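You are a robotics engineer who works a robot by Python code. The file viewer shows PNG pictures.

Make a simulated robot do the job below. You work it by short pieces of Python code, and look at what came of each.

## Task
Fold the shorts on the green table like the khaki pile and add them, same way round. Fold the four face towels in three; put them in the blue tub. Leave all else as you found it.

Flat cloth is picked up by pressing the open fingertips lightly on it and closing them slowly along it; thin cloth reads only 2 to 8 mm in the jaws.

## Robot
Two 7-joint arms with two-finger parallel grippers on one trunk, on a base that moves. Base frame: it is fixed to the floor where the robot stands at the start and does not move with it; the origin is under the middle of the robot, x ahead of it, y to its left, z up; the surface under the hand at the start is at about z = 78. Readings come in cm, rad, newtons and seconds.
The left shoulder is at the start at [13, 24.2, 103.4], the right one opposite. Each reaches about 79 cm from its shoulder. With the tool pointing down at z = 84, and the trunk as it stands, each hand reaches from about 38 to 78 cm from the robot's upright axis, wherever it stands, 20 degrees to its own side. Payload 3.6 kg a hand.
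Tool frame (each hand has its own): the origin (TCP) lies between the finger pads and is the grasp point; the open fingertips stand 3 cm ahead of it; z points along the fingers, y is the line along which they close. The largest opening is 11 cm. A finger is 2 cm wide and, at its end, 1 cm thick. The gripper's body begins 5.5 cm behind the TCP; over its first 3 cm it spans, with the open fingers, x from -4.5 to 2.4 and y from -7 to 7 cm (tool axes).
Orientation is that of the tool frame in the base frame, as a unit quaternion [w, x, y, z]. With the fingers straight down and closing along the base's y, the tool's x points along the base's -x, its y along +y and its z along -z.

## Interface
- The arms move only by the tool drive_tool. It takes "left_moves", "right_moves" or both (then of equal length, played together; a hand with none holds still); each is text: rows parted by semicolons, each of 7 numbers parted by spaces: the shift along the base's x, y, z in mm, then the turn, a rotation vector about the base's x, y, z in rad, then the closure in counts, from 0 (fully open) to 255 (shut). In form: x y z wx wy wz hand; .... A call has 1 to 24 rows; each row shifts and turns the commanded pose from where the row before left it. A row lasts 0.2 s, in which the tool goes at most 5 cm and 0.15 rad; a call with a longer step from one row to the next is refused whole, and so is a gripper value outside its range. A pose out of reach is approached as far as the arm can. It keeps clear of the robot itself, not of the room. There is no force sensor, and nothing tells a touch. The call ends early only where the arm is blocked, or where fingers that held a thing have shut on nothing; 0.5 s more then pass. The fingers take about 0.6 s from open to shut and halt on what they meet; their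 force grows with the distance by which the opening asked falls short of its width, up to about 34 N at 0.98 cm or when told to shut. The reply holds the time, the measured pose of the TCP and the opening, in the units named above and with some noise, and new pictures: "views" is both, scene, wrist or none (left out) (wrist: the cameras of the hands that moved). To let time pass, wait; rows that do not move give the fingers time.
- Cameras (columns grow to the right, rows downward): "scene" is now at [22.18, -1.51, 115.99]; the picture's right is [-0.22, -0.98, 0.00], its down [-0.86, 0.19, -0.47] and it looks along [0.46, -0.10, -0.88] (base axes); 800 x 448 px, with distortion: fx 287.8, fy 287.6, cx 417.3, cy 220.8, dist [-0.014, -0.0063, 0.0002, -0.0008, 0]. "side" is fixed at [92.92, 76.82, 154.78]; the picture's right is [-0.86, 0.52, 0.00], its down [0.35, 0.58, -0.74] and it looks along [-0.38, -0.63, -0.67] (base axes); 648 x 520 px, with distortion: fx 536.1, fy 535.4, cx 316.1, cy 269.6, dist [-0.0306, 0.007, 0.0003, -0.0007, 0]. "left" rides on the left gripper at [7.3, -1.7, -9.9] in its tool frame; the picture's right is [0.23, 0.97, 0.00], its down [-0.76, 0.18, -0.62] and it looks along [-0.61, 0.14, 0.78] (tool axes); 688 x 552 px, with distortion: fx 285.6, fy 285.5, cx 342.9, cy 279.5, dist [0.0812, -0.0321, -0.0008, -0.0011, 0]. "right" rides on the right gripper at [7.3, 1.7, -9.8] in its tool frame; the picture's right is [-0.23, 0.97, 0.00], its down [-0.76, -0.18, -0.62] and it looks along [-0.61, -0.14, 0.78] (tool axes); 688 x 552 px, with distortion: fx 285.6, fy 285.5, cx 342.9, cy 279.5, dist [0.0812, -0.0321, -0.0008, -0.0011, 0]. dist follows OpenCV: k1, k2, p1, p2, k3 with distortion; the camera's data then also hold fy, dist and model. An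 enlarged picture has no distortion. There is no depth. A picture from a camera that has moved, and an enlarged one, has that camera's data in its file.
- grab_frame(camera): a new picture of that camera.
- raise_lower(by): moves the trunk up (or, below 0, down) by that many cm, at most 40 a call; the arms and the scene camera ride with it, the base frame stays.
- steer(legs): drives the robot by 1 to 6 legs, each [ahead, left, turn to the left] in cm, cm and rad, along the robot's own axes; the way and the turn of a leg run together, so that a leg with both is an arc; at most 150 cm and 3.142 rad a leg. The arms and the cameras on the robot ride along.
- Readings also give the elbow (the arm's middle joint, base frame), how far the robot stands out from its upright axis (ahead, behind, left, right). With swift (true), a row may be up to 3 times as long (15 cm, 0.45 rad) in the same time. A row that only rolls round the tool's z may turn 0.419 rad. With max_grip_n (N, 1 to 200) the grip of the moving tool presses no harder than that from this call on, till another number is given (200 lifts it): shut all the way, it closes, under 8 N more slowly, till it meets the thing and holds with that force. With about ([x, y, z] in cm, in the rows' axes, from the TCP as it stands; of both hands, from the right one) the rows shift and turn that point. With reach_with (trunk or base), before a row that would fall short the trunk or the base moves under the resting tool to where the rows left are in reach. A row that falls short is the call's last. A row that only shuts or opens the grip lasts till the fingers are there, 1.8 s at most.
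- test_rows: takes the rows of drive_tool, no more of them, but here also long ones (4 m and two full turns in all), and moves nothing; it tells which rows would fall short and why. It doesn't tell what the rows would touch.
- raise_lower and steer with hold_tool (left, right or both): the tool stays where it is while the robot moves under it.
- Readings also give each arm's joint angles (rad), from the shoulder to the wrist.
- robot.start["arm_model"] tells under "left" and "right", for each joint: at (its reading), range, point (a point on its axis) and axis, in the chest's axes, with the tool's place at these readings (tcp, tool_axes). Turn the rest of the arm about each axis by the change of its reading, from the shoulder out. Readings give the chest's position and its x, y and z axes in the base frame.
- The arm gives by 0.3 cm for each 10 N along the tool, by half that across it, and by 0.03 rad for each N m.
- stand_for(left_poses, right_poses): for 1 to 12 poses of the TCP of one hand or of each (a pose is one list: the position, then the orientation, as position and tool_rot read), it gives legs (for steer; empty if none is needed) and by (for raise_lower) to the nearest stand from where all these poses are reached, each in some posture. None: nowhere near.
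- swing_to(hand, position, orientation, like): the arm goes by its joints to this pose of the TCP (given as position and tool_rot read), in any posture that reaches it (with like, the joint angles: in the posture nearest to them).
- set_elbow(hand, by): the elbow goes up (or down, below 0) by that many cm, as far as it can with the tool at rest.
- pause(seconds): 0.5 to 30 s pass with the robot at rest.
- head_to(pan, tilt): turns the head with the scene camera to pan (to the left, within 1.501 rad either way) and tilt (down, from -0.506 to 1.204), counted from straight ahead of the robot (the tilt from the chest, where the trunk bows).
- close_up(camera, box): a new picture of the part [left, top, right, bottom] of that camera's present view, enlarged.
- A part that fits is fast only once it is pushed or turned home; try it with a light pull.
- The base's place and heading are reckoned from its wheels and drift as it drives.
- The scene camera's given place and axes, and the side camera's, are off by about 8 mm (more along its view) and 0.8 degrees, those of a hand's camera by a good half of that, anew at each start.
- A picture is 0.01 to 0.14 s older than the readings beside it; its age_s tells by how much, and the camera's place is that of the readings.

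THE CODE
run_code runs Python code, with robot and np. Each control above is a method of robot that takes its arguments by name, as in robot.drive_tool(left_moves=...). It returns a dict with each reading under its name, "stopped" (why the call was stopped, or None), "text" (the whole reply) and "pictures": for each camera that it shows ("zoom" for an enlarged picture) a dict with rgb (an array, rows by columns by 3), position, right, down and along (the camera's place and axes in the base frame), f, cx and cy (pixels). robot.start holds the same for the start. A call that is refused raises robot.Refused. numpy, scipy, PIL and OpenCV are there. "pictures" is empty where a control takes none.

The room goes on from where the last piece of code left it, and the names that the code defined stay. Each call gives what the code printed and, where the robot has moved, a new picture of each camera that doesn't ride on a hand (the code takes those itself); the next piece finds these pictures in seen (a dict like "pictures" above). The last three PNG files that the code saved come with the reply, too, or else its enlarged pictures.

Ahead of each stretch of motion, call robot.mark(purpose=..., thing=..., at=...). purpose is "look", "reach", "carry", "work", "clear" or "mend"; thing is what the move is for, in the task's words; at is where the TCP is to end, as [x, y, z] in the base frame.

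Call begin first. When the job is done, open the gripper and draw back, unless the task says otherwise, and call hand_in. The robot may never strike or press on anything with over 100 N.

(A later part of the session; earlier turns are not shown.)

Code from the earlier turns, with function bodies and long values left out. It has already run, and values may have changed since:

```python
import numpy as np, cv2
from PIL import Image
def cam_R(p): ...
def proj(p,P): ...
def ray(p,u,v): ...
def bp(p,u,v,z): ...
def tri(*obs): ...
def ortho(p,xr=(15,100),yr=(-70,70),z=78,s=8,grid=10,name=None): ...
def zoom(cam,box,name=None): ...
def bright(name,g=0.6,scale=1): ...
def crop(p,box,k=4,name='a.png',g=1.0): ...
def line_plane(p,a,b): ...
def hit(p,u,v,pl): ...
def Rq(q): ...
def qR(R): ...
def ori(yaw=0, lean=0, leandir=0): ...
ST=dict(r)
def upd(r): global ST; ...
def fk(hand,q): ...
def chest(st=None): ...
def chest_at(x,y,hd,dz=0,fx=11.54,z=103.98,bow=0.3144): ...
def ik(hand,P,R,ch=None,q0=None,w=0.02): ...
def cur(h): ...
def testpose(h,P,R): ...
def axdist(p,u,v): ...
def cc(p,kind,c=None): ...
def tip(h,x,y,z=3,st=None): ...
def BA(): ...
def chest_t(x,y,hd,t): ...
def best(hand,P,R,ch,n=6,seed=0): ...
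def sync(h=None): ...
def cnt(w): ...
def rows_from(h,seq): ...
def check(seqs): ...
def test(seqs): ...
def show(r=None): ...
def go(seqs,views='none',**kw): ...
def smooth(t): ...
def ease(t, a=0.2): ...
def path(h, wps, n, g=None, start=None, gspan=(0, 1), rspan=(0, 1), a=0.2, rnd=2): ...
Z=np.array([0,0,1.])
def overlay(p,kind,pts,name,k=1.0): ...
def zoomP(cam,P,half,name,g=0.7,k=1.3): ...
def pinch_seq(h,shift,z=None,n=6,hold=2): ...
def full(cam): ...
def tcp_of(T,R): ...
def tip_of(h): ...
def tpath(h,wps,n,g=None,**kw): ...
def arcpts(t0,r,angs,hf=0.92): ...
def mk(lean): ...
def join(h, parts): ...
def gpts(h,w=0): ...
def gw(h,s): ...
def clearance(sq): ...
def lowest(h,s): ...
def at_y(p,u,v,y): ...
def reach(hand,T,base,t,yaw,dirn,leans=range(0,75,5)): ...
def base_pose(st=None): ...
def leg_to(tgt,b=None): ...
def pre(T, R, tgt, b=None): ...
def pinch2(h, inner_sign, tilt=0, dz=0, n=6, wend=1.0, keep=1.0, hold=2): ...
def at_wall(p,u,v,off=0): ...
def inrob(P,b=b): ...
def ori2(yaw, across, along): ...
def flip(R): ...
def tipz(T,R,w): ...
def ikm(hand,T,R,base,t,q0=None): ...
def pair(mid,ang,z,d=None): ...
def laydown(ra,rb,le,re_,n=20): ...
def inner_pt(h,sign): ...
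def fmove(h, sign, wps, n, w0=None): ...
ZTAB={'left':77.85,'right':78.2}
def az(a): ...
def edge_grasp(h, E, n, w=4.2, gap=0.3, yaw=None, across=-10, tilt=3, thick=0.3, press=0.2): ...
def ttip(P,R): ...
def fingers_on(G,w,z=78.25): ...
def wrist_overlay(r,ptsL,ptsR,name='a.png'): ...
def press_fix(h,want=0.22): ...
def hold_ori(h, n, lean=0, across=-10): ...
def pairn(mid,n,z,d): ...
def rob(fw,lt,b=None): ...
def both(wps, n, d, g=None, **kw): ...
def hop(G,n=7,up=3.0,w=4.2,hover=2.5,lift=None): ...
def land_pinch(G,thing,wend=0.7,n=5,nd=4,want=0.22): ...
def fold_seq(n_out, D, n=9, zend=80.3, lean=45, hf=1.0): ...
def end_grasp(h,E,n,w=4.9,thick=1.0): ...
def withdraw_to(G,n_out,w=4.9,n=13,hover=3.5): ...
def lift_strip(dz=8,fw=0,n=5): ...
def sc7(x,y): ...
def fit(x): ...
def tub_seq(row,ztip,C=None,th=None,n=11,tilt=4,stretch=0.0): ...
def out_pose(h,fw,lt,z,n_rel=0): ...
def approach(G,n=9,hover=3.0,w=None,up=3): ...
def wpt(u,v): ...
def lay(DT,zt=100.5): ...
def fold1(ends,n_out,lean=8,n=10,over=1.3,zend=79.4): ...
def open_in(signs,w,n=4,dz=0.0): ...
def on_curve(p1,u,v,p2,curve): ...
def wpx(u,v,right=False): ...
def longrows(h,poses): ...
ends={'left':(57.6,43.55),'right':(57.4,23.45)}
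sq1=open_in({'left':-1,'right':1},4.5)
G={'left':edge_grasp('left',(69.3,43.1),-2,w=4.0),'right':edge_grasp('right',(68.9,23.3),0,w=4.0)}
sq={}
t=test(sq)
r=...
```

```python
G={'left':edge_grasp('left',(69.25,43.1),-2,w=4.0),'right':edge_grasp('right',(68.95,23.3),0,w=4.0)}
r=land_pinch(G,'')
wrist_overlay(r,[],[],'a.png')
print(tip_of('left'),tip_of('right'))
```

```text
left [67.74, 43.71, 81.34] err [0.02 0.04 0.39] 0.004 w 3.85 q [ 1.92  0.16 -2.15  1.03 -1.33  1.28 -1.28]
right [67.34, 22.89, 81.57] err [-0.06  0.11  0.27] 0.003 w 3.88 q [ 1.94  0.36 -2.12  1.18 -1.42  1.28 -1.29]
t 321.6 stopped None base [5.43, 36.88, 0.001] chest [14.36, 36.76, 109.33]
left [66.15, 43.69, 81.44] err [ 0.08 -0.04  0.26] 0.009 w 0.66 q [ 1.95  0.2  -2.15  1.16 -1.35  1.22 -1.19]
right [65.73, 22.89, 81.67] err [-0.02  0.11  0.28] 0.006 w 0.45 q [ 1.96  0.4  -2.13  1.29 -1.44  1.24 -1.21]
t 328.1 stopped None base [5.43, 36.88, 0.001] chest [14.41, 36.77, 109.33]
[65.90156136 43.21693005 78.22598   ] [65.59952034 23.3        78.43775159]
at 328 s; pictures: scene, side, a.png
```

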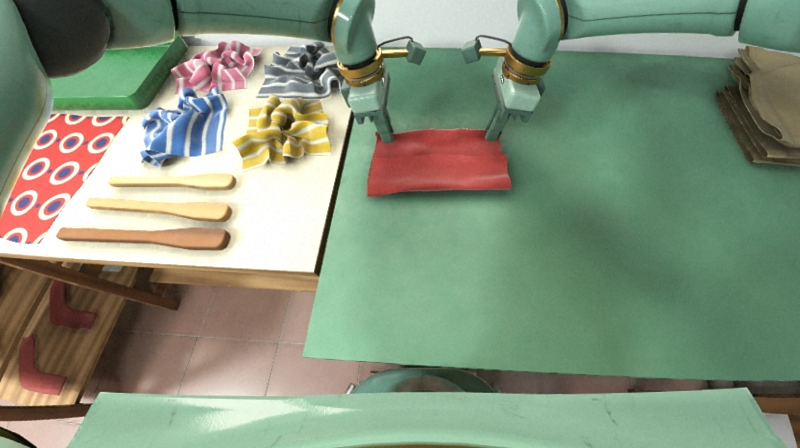

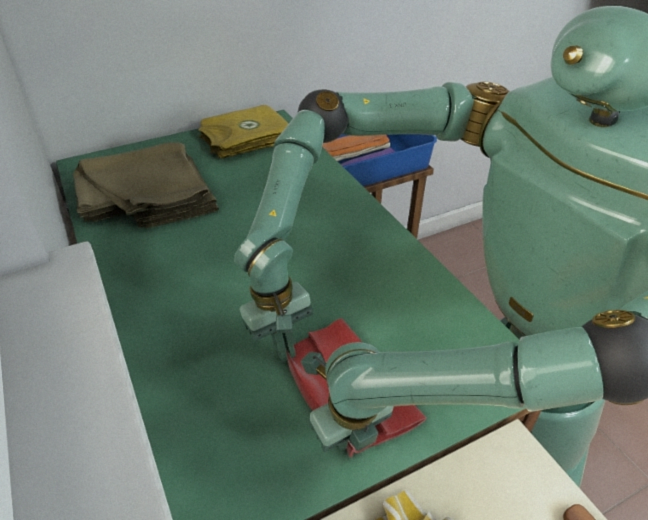

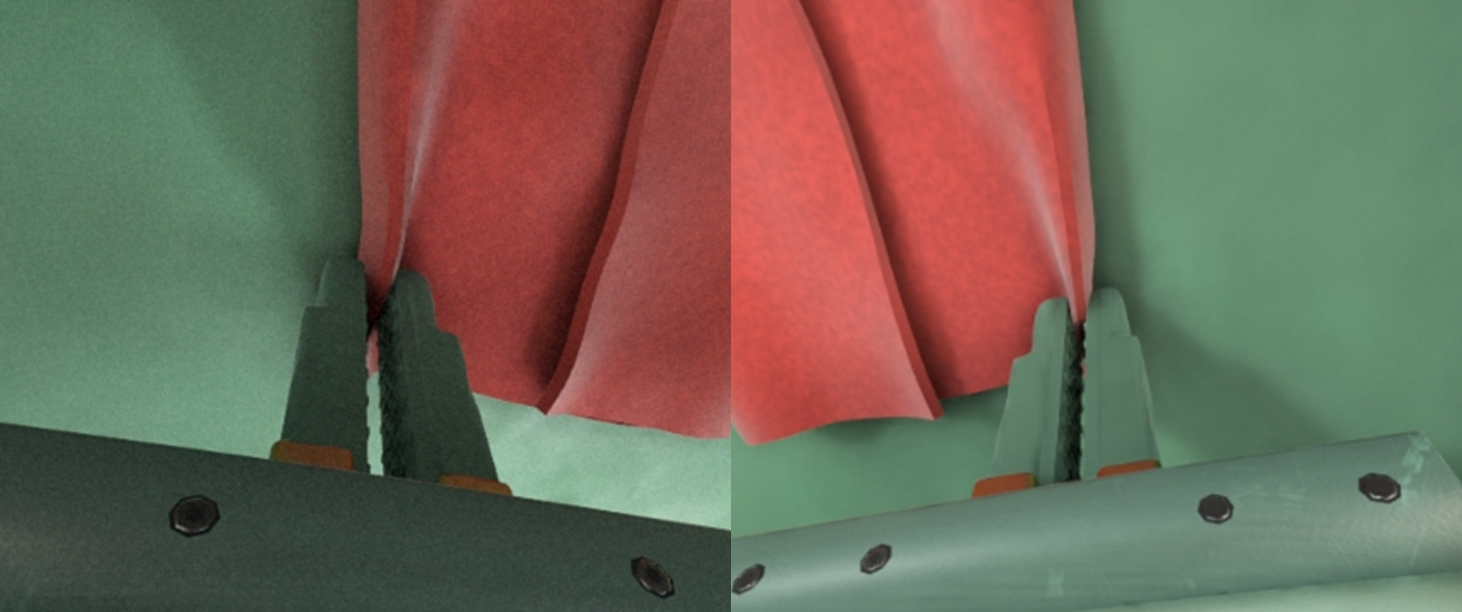

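```python
sq=fold_seq(-1.5,{'left':10.2,'right':9.9},lean=35,zend=80.3)
t=test(sq); print(t,clearance(sq))
if 'every' in t:
    robot.mark(purpose='work',thing='red face towel, second fold',at=[float(v) for v in sq['left'][-1][0]])
    r=go(sq,'wrist'); wrist_overlay(r,[],[],'a.png')
    p=full('scene'); q=full('side')
    a=ortho(p,(38,80),(10,56),79,14,5); b=ortho(q,(38,80),(10,56),79,14,5)
    Image.fromarray(np.hstack([a,b])).save('o.png')
```

```text
every row is in reach [4.3, 4.3, 4.3, 4.4, 4.4, 4.4, 4.4, 4.4, 4.4]
left [54.05, 44.07, 82.69] err [ 0.03  0.02 -0.03] 0.006 w 0.42 q [ 2.14  0.37 -2.31  2.22 -2.81  1.16  0.29]
right [53.95, 23.18, 83.1] err [-0.05  0.1   0.03] 0.005 w 0.42 q [ 2.12  0.62 -2.32  2.31 -2.86  1.18  0.16]
t 330.5 stopped None base [5.43, 36.88, 0.001] chest [14.57, 36.77, 109.15]
at 330 s; pictures: scene, side, a.png, o.png
```

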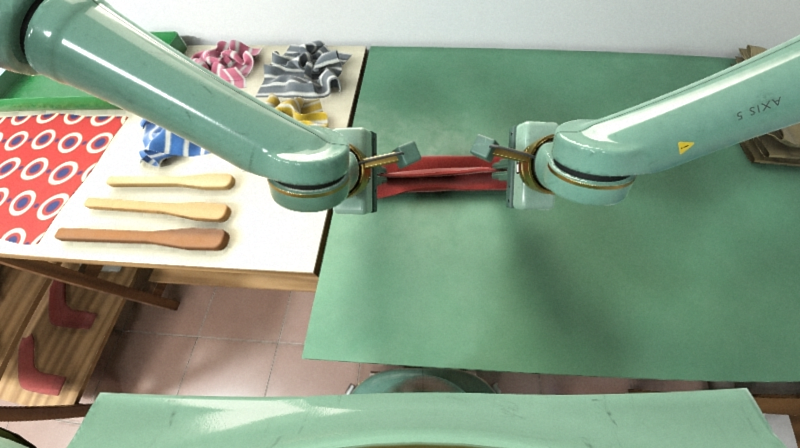

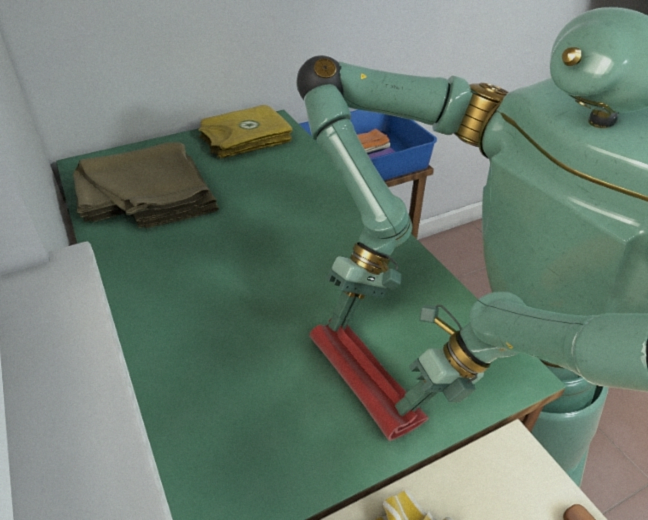

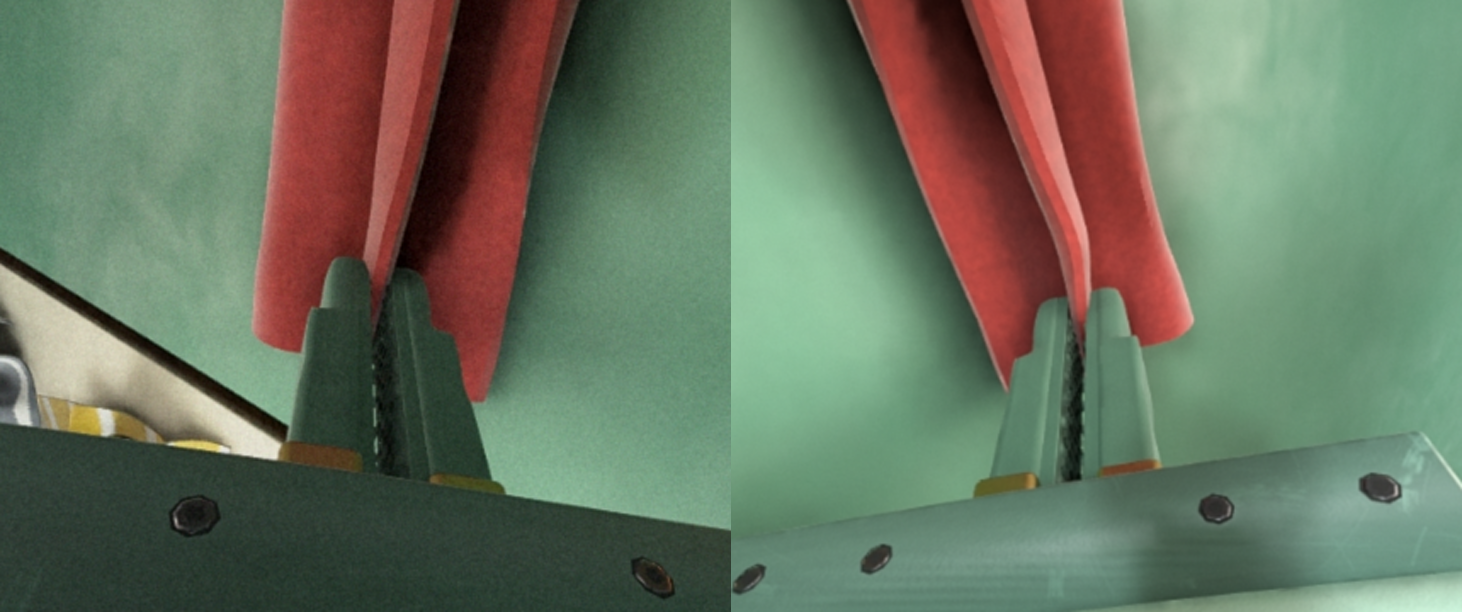

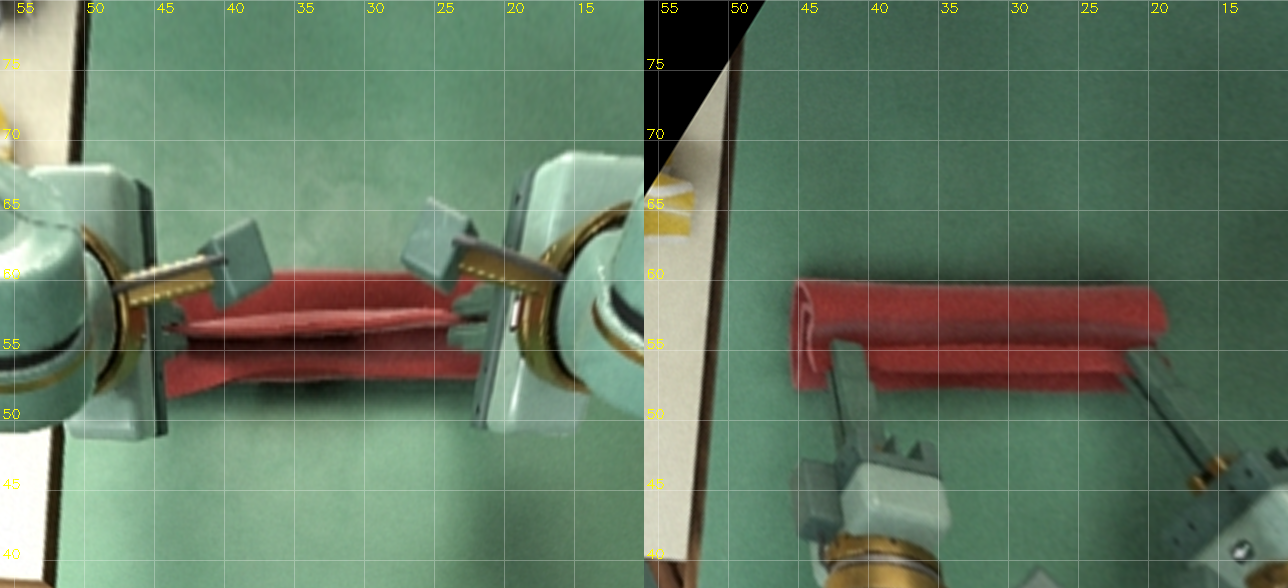

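```python
Gend={'left':end_grasp('left',(56.3,46.3),90),'right':end_grasp('right',(56.6,20.7),-90)}
sq1=open_in({'left':1,'right':-1},4.5)
t=test(sq1); print(t)
robot.mark(purpose='clear',thing='red face towel',at=[float(v) for v in sq1['left'][-1][0]])
r=go(sq1)
sq=withdraw_to(Gend,-1.5)
t=test(sq); print(t,clearance(sq))
if 'every' in t:
    robot.mark(purpose='reach',thing='folded red face towel, ends',at=[float(v) for v in Gend['left'][0]])
    r=go(sq,'wrist'); sync()
    wrist_overlay(r,fingers_on(Gend['left'],4.9,78.9),fingers_on(Gend['right'],4.9,78.9),'a.png')
    p=full('scene'); q=full('side')
    a=ortho(p,(38,80),(10,56),79,14,5); b=ortho(q,(38,80),(10,56),79,14,5)
    Image.fromarray(np.hstack([a,b])).save('o.png')
    z=zoomP('side',(56,40,79),60,'b.png')
```

```text
every row is in reach
left [55.73, 44.02, 83.87] err [ 0.03  0.01 -0.02] 0.007 w 4.51 q [ 2.16  0.38 -2.29  2.18 -2.72  1.1   0.24]
right [55.71, 23.15, 84.29] err [0.04 0.11 0.05] 0.003 w 4.44 q [ 2.13  0.64 -2.27  2.26 -2.77  1.15  0.08]
t 331.7 stopped None base [5.43, 36.88, 0.001] chest [14.45, 36.77, 109.33]
every row is in reach [4.4, 4.4, 4.4, 4.4, 4.3, 4.3, 4.5, 5.1, 6.0, 7.1, 8.4, 9.8, 11.3, 11.9, 11.7, 11.6, 11.7]
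left [56.37, 44.7, 84.76] err [ 0.07  0.01 -0.02] 0.009 w 4.79 q [ 2.19  0.37 -2.23  1.77 -1.48  1.02 -2.26]
right [56.56, 22.37, 85.11] err [-0.04  0.06 -0.02] 0.005 w 4.76 q [ 2.18  0.58 -2.21  1.84 -1.58  1.1  -2.37]
t 335.4 stopped None base [5.43, 36.88, 0.001] chest [14.51, 36.74, 109.24]
at 335 s; pictures: scene, side, a.png, o.png, b.png
```

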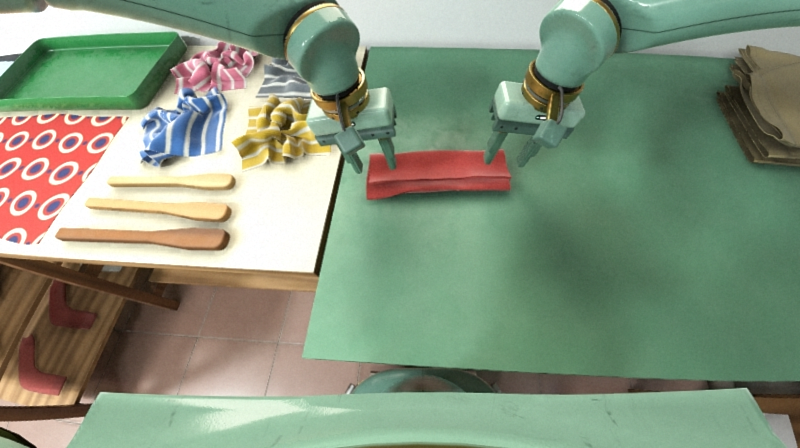

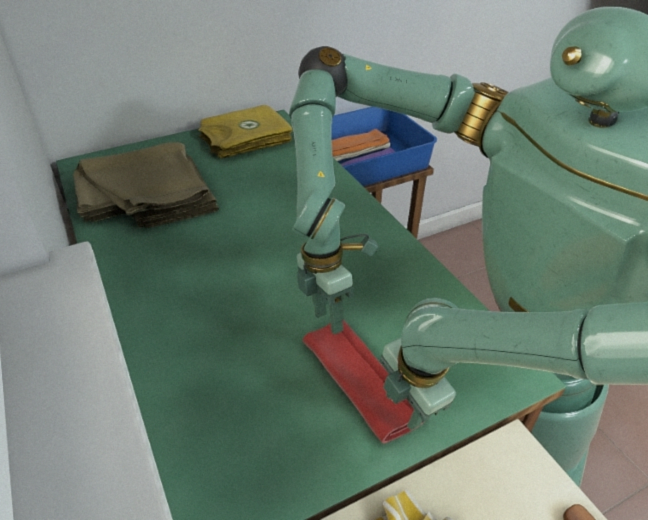

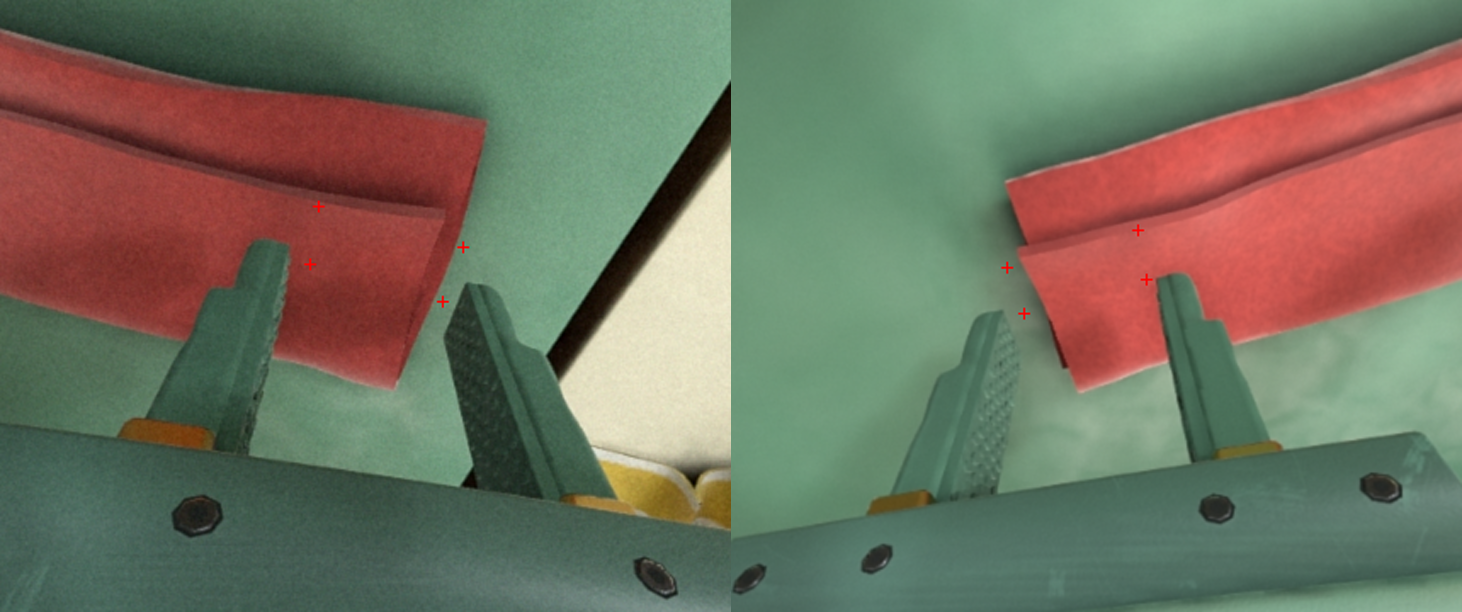

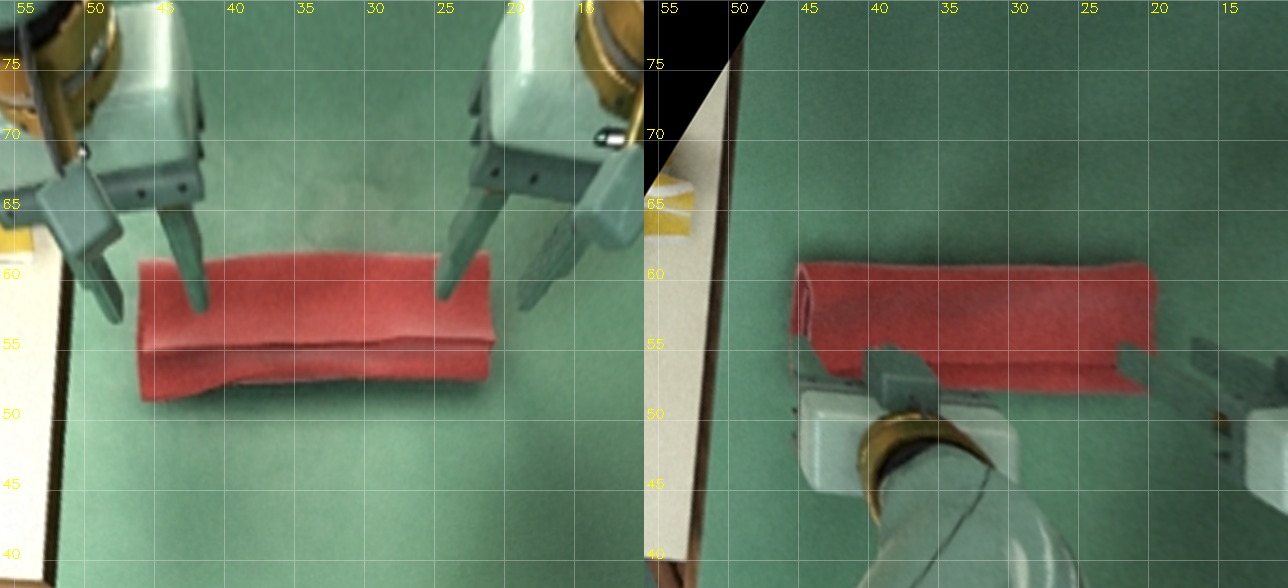

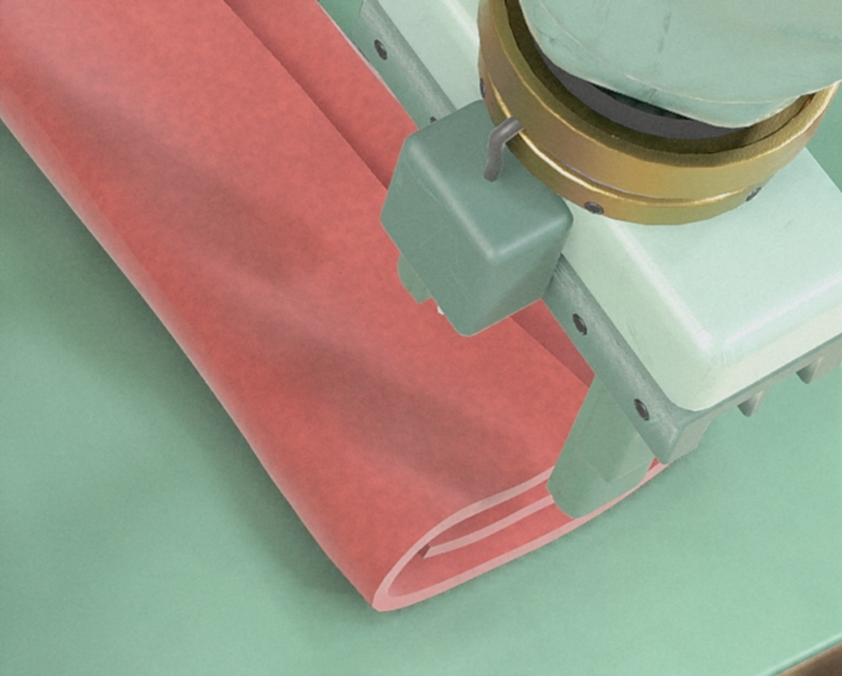

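```python
Gend={'left':end_grasp('left',(56.7,46.35),90),'right':end_grasp('right',(57.1,20.7),-90)}
r=land_pinch(Gend,'',wend=1.5)
wrist_overlay(r,[],[],'a.png')
print(tip_of('left'),tip_of('right'))
if min(ST['left_width'],ST['right_width'])>0.6:
    sq=lift_strip(8.5,0); print(test(sq))
    robot.mark(purpose='carry',thing='folded red face towel',at=[float(v) for v in sq['left'][-1][0]])
    r=go(sq,'wrist'); wrist_overlay(r,[],[],'c.png')
    z=zoomP('side',(57,34,86),85,'b.png')
```

```text
left [56.63, 44.7, 81.58] err [-0.07 -0.04  0.3 ] 0.005 w 4.83 q [ 2.13  0.34 -2.27  1.74 -1.5   0.94 -2.22]
right [57.09, 22.33, 81.83] err [-0.01  0.02  0.2 ] 0.002 w 4.76 q [ 2.12  0.55 -2.25  1.79 -1.6   1.03 -2.35]
t 336.7 stopped None base [5.42, 36.88, 0.001] chest [14.39, 36.72, 109.31]
left [56.65, 42.97, 81.87] err [-0.05 -0.09  0.27] 0.012 w 0.73 q [ 2.13  0.3  -2.25  1.72 -1.51  0.95 -2.19]
right [57.11, 24.08, 82.12] err [0.01 0.09 0.22] 0.002 w 0.88 q [ 2.11  0.5  -2.22  1.78 -1.59  1.04 -2.33]
t 339.3 stopped None base [5.43, 36.88, 0.001] chest [14.41, 36.74, 109.29]
[56.7        42.59076626 78.63287357] [57.1        24.45923374 78.93267415]
every row is in reach
left [56.69, 43.01, 90.15] err [-0.01 -0.05  0.05] 0.008 w 0.73 q [ 2.28  0.35 -2.17  1.76 -1.42  1.12 -2.29]
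right [57.16, 24.03, 90.46] err [0.06 0.04 0.06] 0.001 w 0.84 q [ 2.27  0.55 -2.15  1.82 -1.5   1.22 -2.42]
t 340.8 stopped None base [5.43, 36.88, 0.001] chest [14.5, 36.74, 109.27]
at 341 s; pictures: scene, side, a.png, c.png, b.png
```

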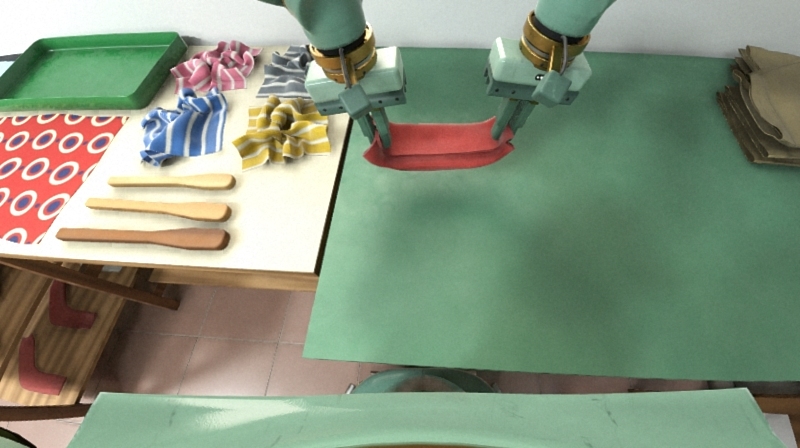

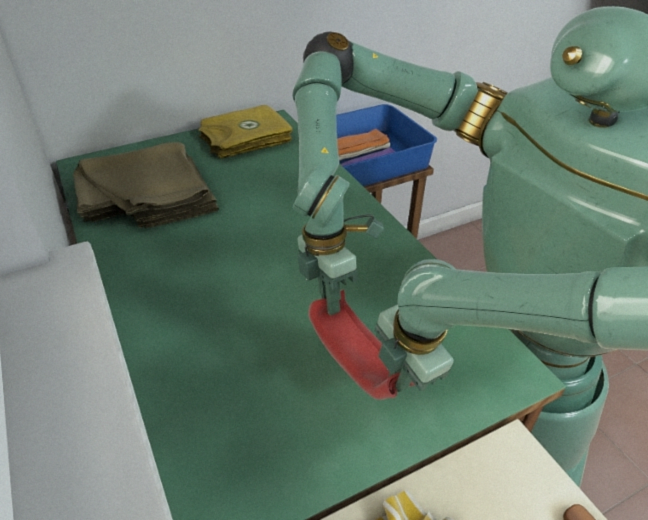

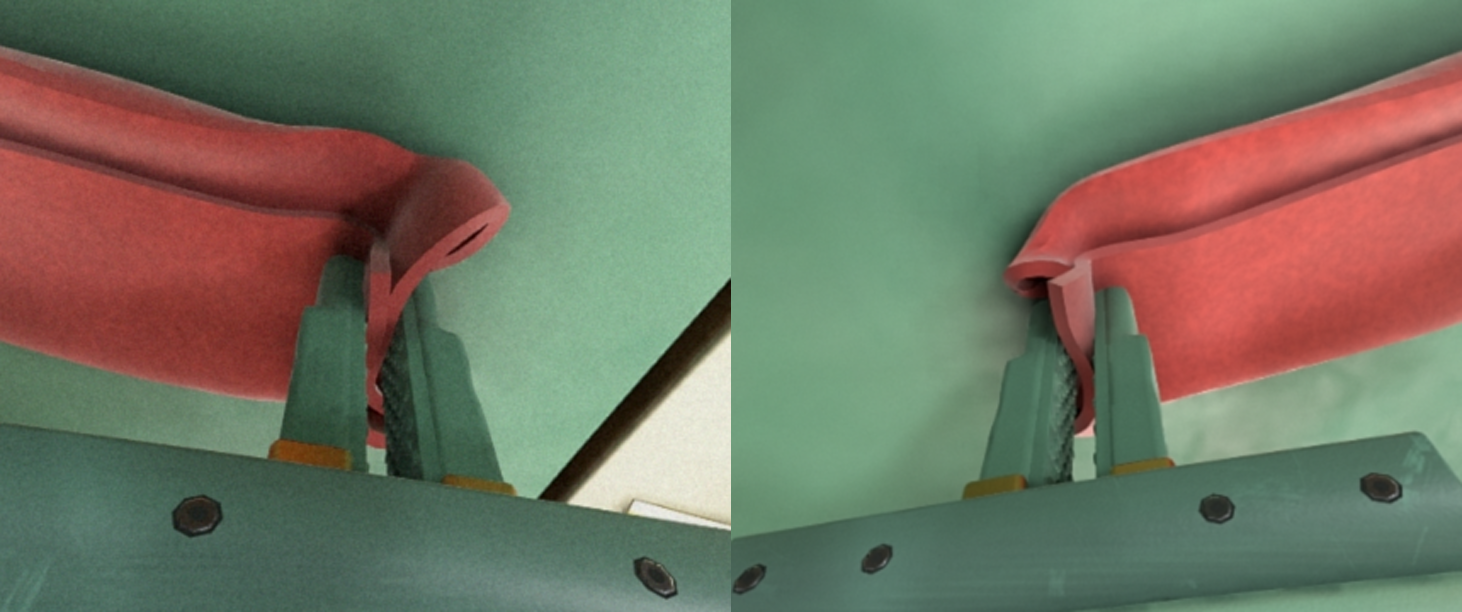

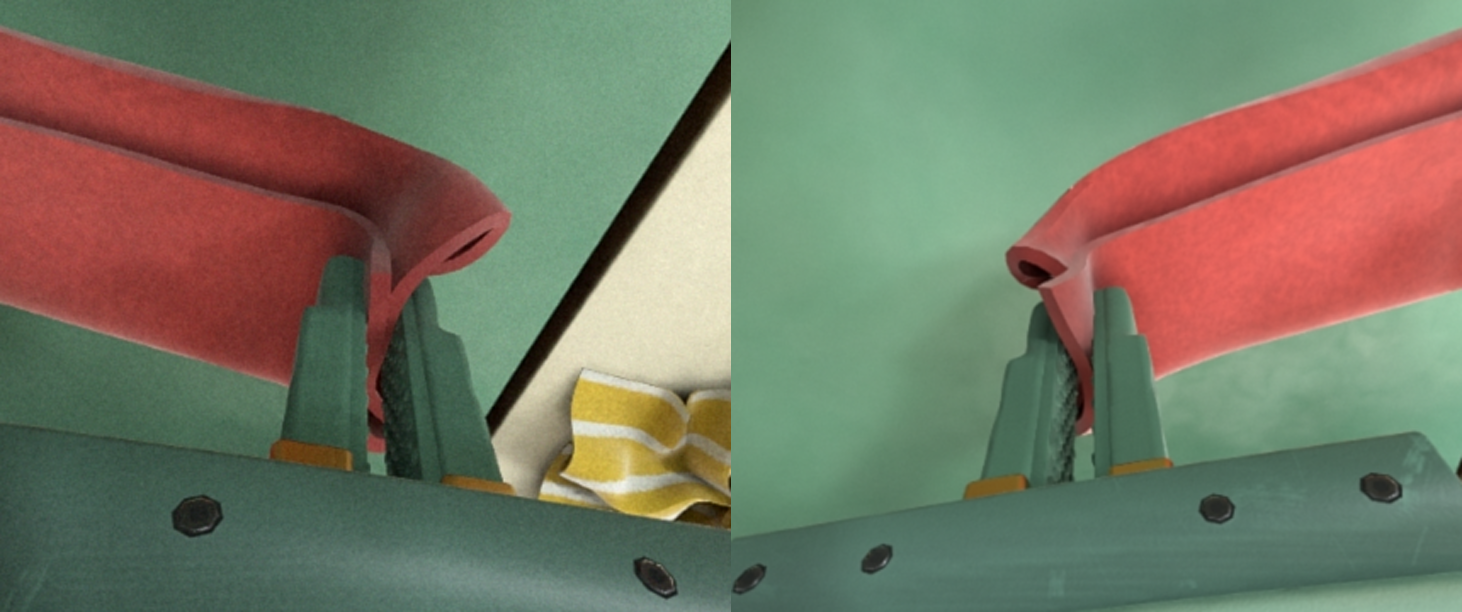

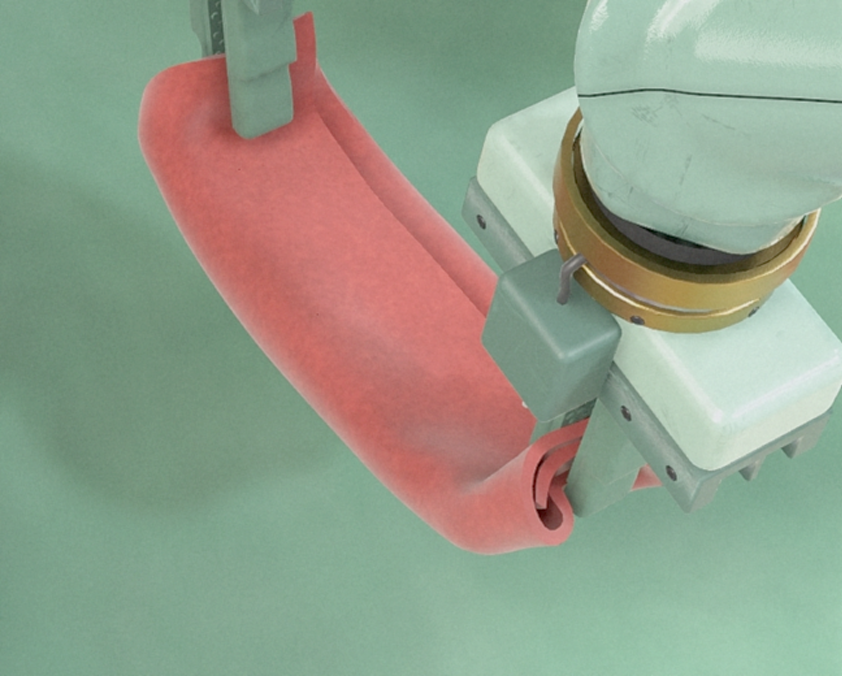

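```python
b0=base_pose(); M=(2.0,22.5,-46.0); B=(2.8,8.0,-93.0)
robot.mark(purpose='carry',thing='folded red face towel to the blue tub',at=[8.5,-46.0,68.5])
r=upd(robot.steer(legs=[leg_to(M,b0),leg_to(B,np.array(M))])); sync(); show(r); print(base_pose())
p=full('scene')
a=ortho(p,(-30,25),(-75,-25),71,12,5); b=ortho(p,(-30,25),(-75,-25),63.3,12,5)
Image.fromarray(np.hstack([a,b])).save('o.png')
wl=full('left'); wr=full('right')
a=ortho(wl,(-30,25),(-75,-25),63.3,12,5); b=ortho(wr,(-30,25),(-75,-25),63.3,12,5)
Image.fromarray(np.hstack([a,b])).save('o2.png')
```

```text
left [6.28, -43.61, 90.11] err [0. 0. 0.] 0.0 w 0.7 q [ 2.28  0.34 -2.17  1.76 -1.41  1.12 -2.3 ]
right [-12.64, -42.85, 90.43] err [0. 0. 0.] 0.0 w 0.66 q [ 2.27  0.54 -2.16  1.82 -1.51  1.22 -2.42]
t 345.7 stopped None base [3.07, 7.71, -1.635] chest [2.63, -1.13, 109.27]
[  3.46491796   8.04760527 -93.45696462]
at 346 s; pictures: scene, side, o.png, o2.png
```

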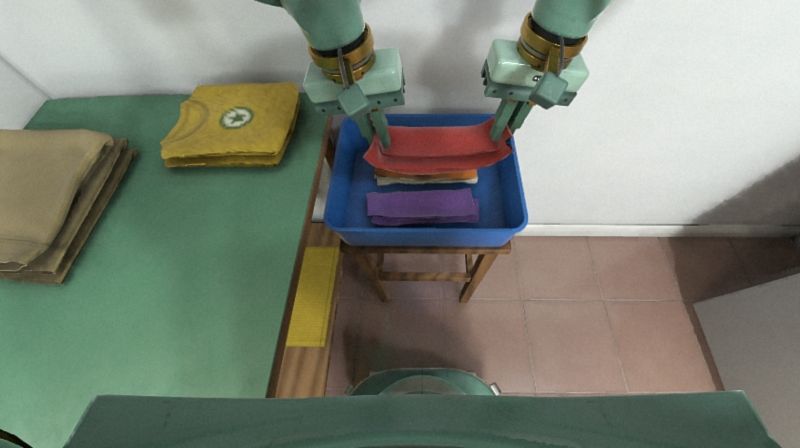

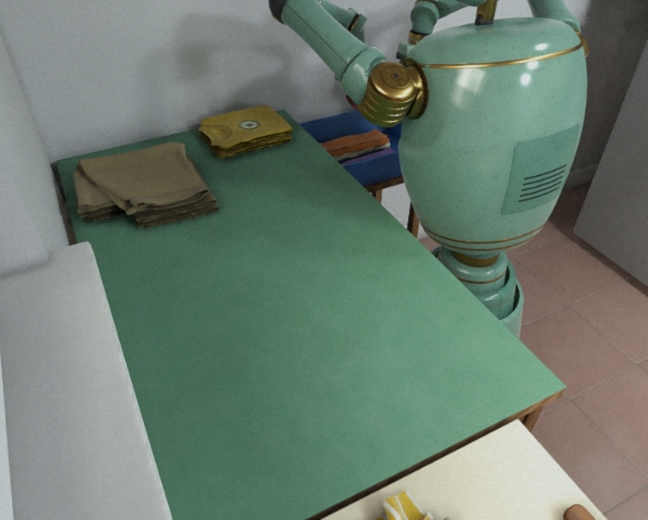

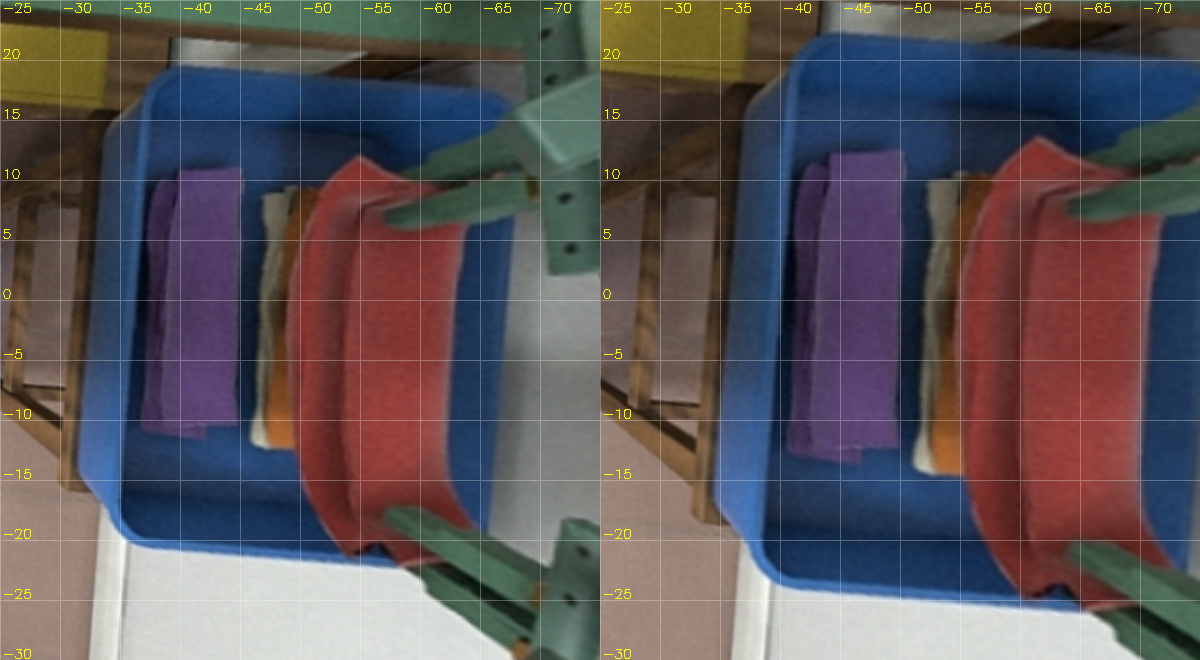

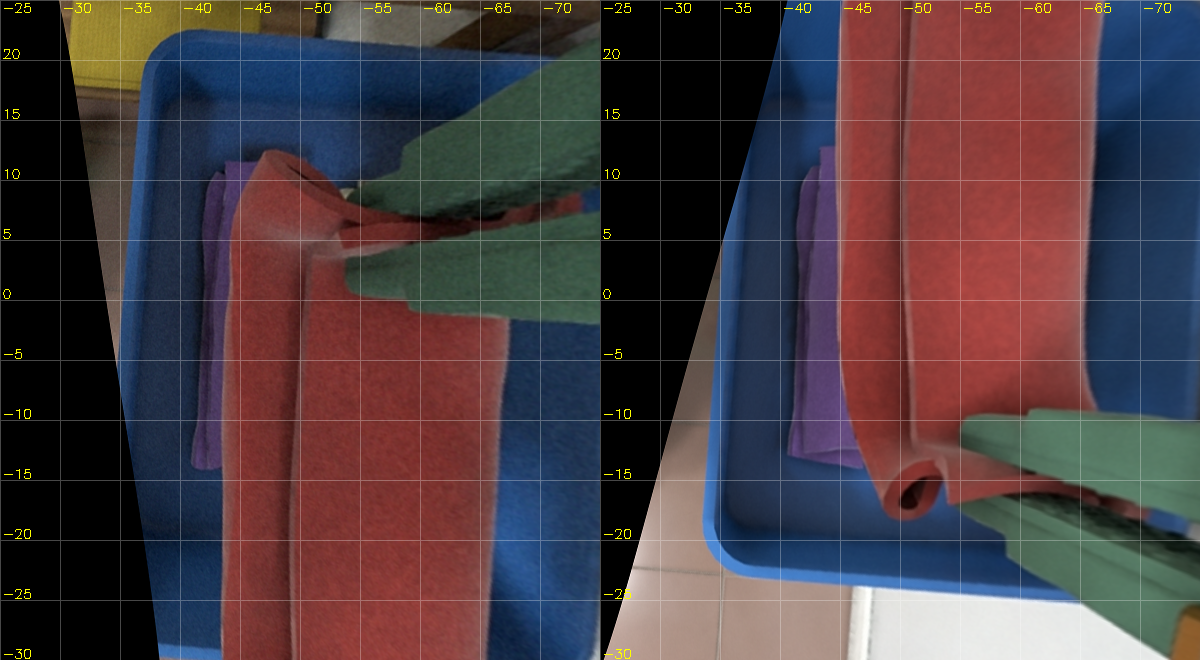

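```python
sq=tub_seq(0,65.3,C=np.array([-0.8,-45.4,0.]),th=-2.5,n=11,stretch=0.5); t=test(sq); print(t,clearance(sq))
if 'every' in t:
    robot.mark(purpose='carry',thing='folded red face towel into the blue tub',at=[float(v) for v in sq['left'][-1][0]])
    r=go(sq,'wrist'); wrist_overlay(r,[],[],'a.png')
    z=zoomP('scene',(-1,-49,64),105,'b.png')
```

```text
every row is in reach [8.0, 7.9, 7.8, 7.7, 7.5, 7.3, 7.1, 7.1, 7.1, 7.1, 7.1]
left [8.63, -45.78, 68.3] err [-0.03  0.03  0.01] 0.004 w 0.7 q [ 1.77  0.24 -2.25  1.42 -1.72  0.95 -2.24]
right [-10.24, -44.98, 68.66] err [0.02 0.01 0.02] 0.004 w 0.66 q [ 1.77  0.29 -2.23  1.43 -1.74  0.98 -2.3 ]
t 348.4 stopped None base [3.07, 7.71, -1.635] chest [2.6, -1.15, 109.23]
at 348 s; pictures: scene, side, a.png, b.png
```

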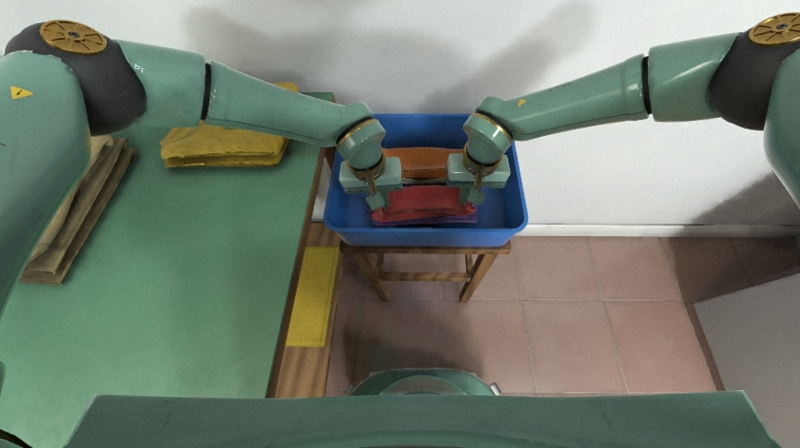

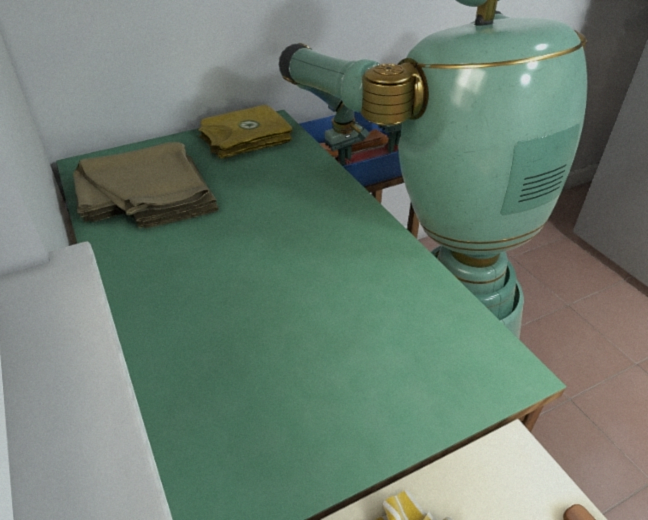

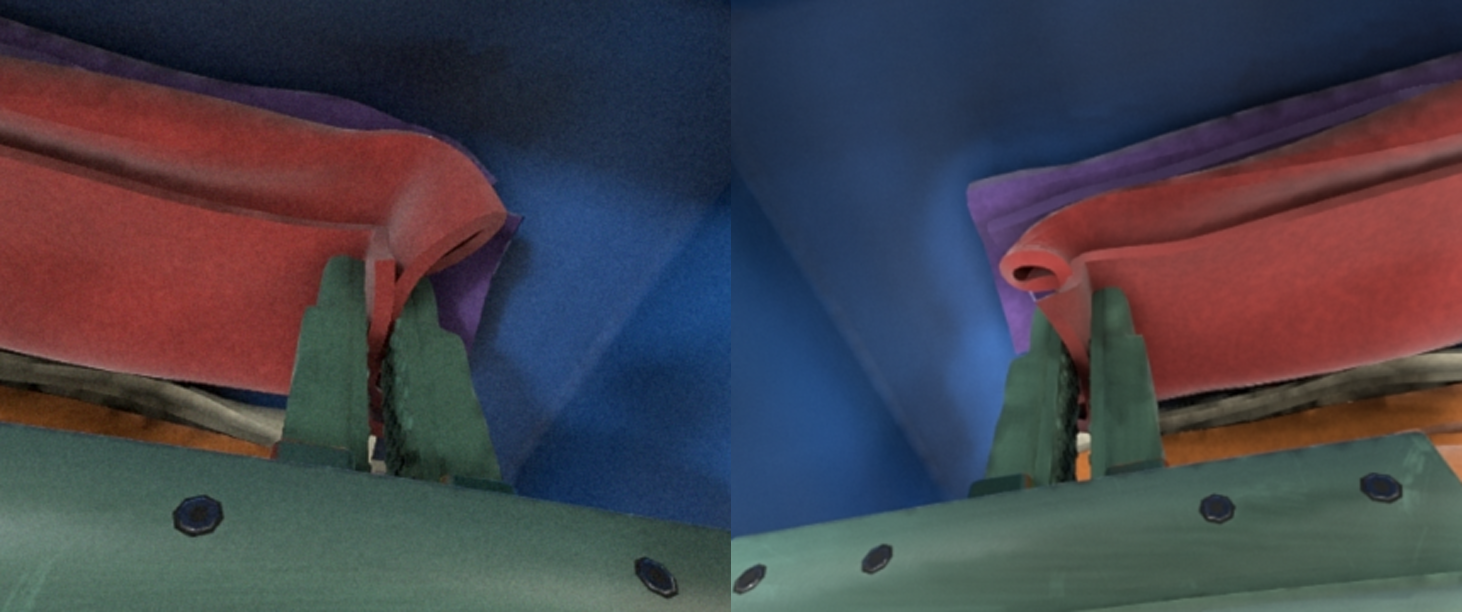

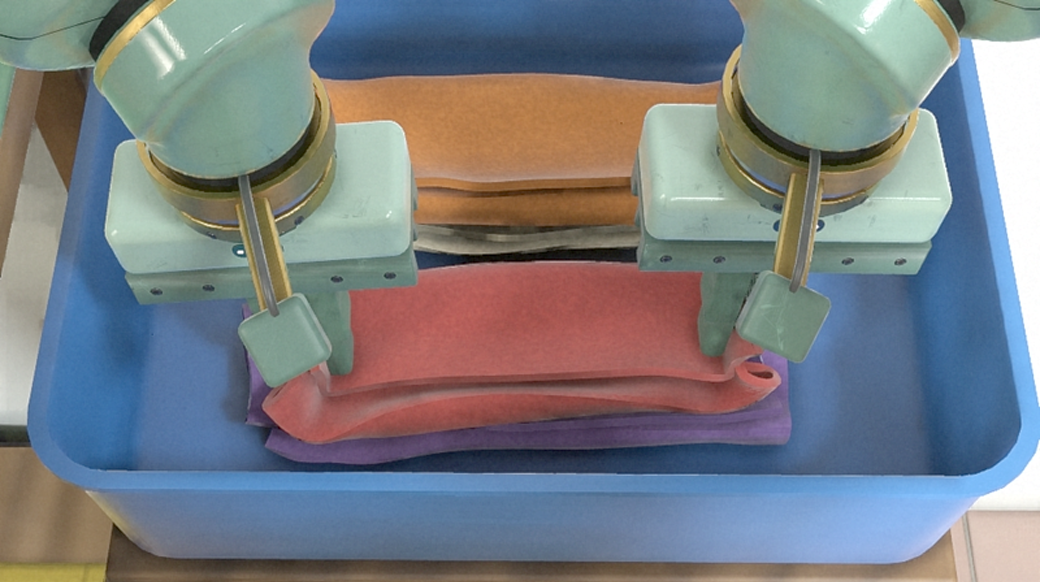

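```python
sq={h:fmove(h,s,[(inner_pt(h,s)+az(-2.5)*(0.25 if h=='left' else -0.25),None,5.0)],[4]) for h,s in (('left',-1),('right',1))}
t=test(sq); print(t)
robot.mark(purpose='clear',thing='folded red face towel',at=[float(v) for v in sq['left'][-1][0]])
r=go(sq,'wrist'); wrist_overlay(r,[],[],'a.png')
z=zoomP('scene',(-1,-49,64),105,'b.png')
```

```text
every row is in reach
left [11.0, -45.88, 68.08] err [-0.05  0.04 -0.06] 0.007 w 5.0 q [ 1.76  0.31 -2.24  1.44 -1.75  0.95 -2.26]
right [-12.6, -44.9, 68.45] err [ 0.07 -0.02 -0.04] 0.006 w 4.97 q [ 1.77  0.34 -2.24  1.44 -1.74  0.96 -2.34]
t 349.6 stopped None base [3.07, 7.71, -1.635] chest [2.61, -1.11, 109.37]
at 350 s; pictures: scene, side, a.png, b.png
```

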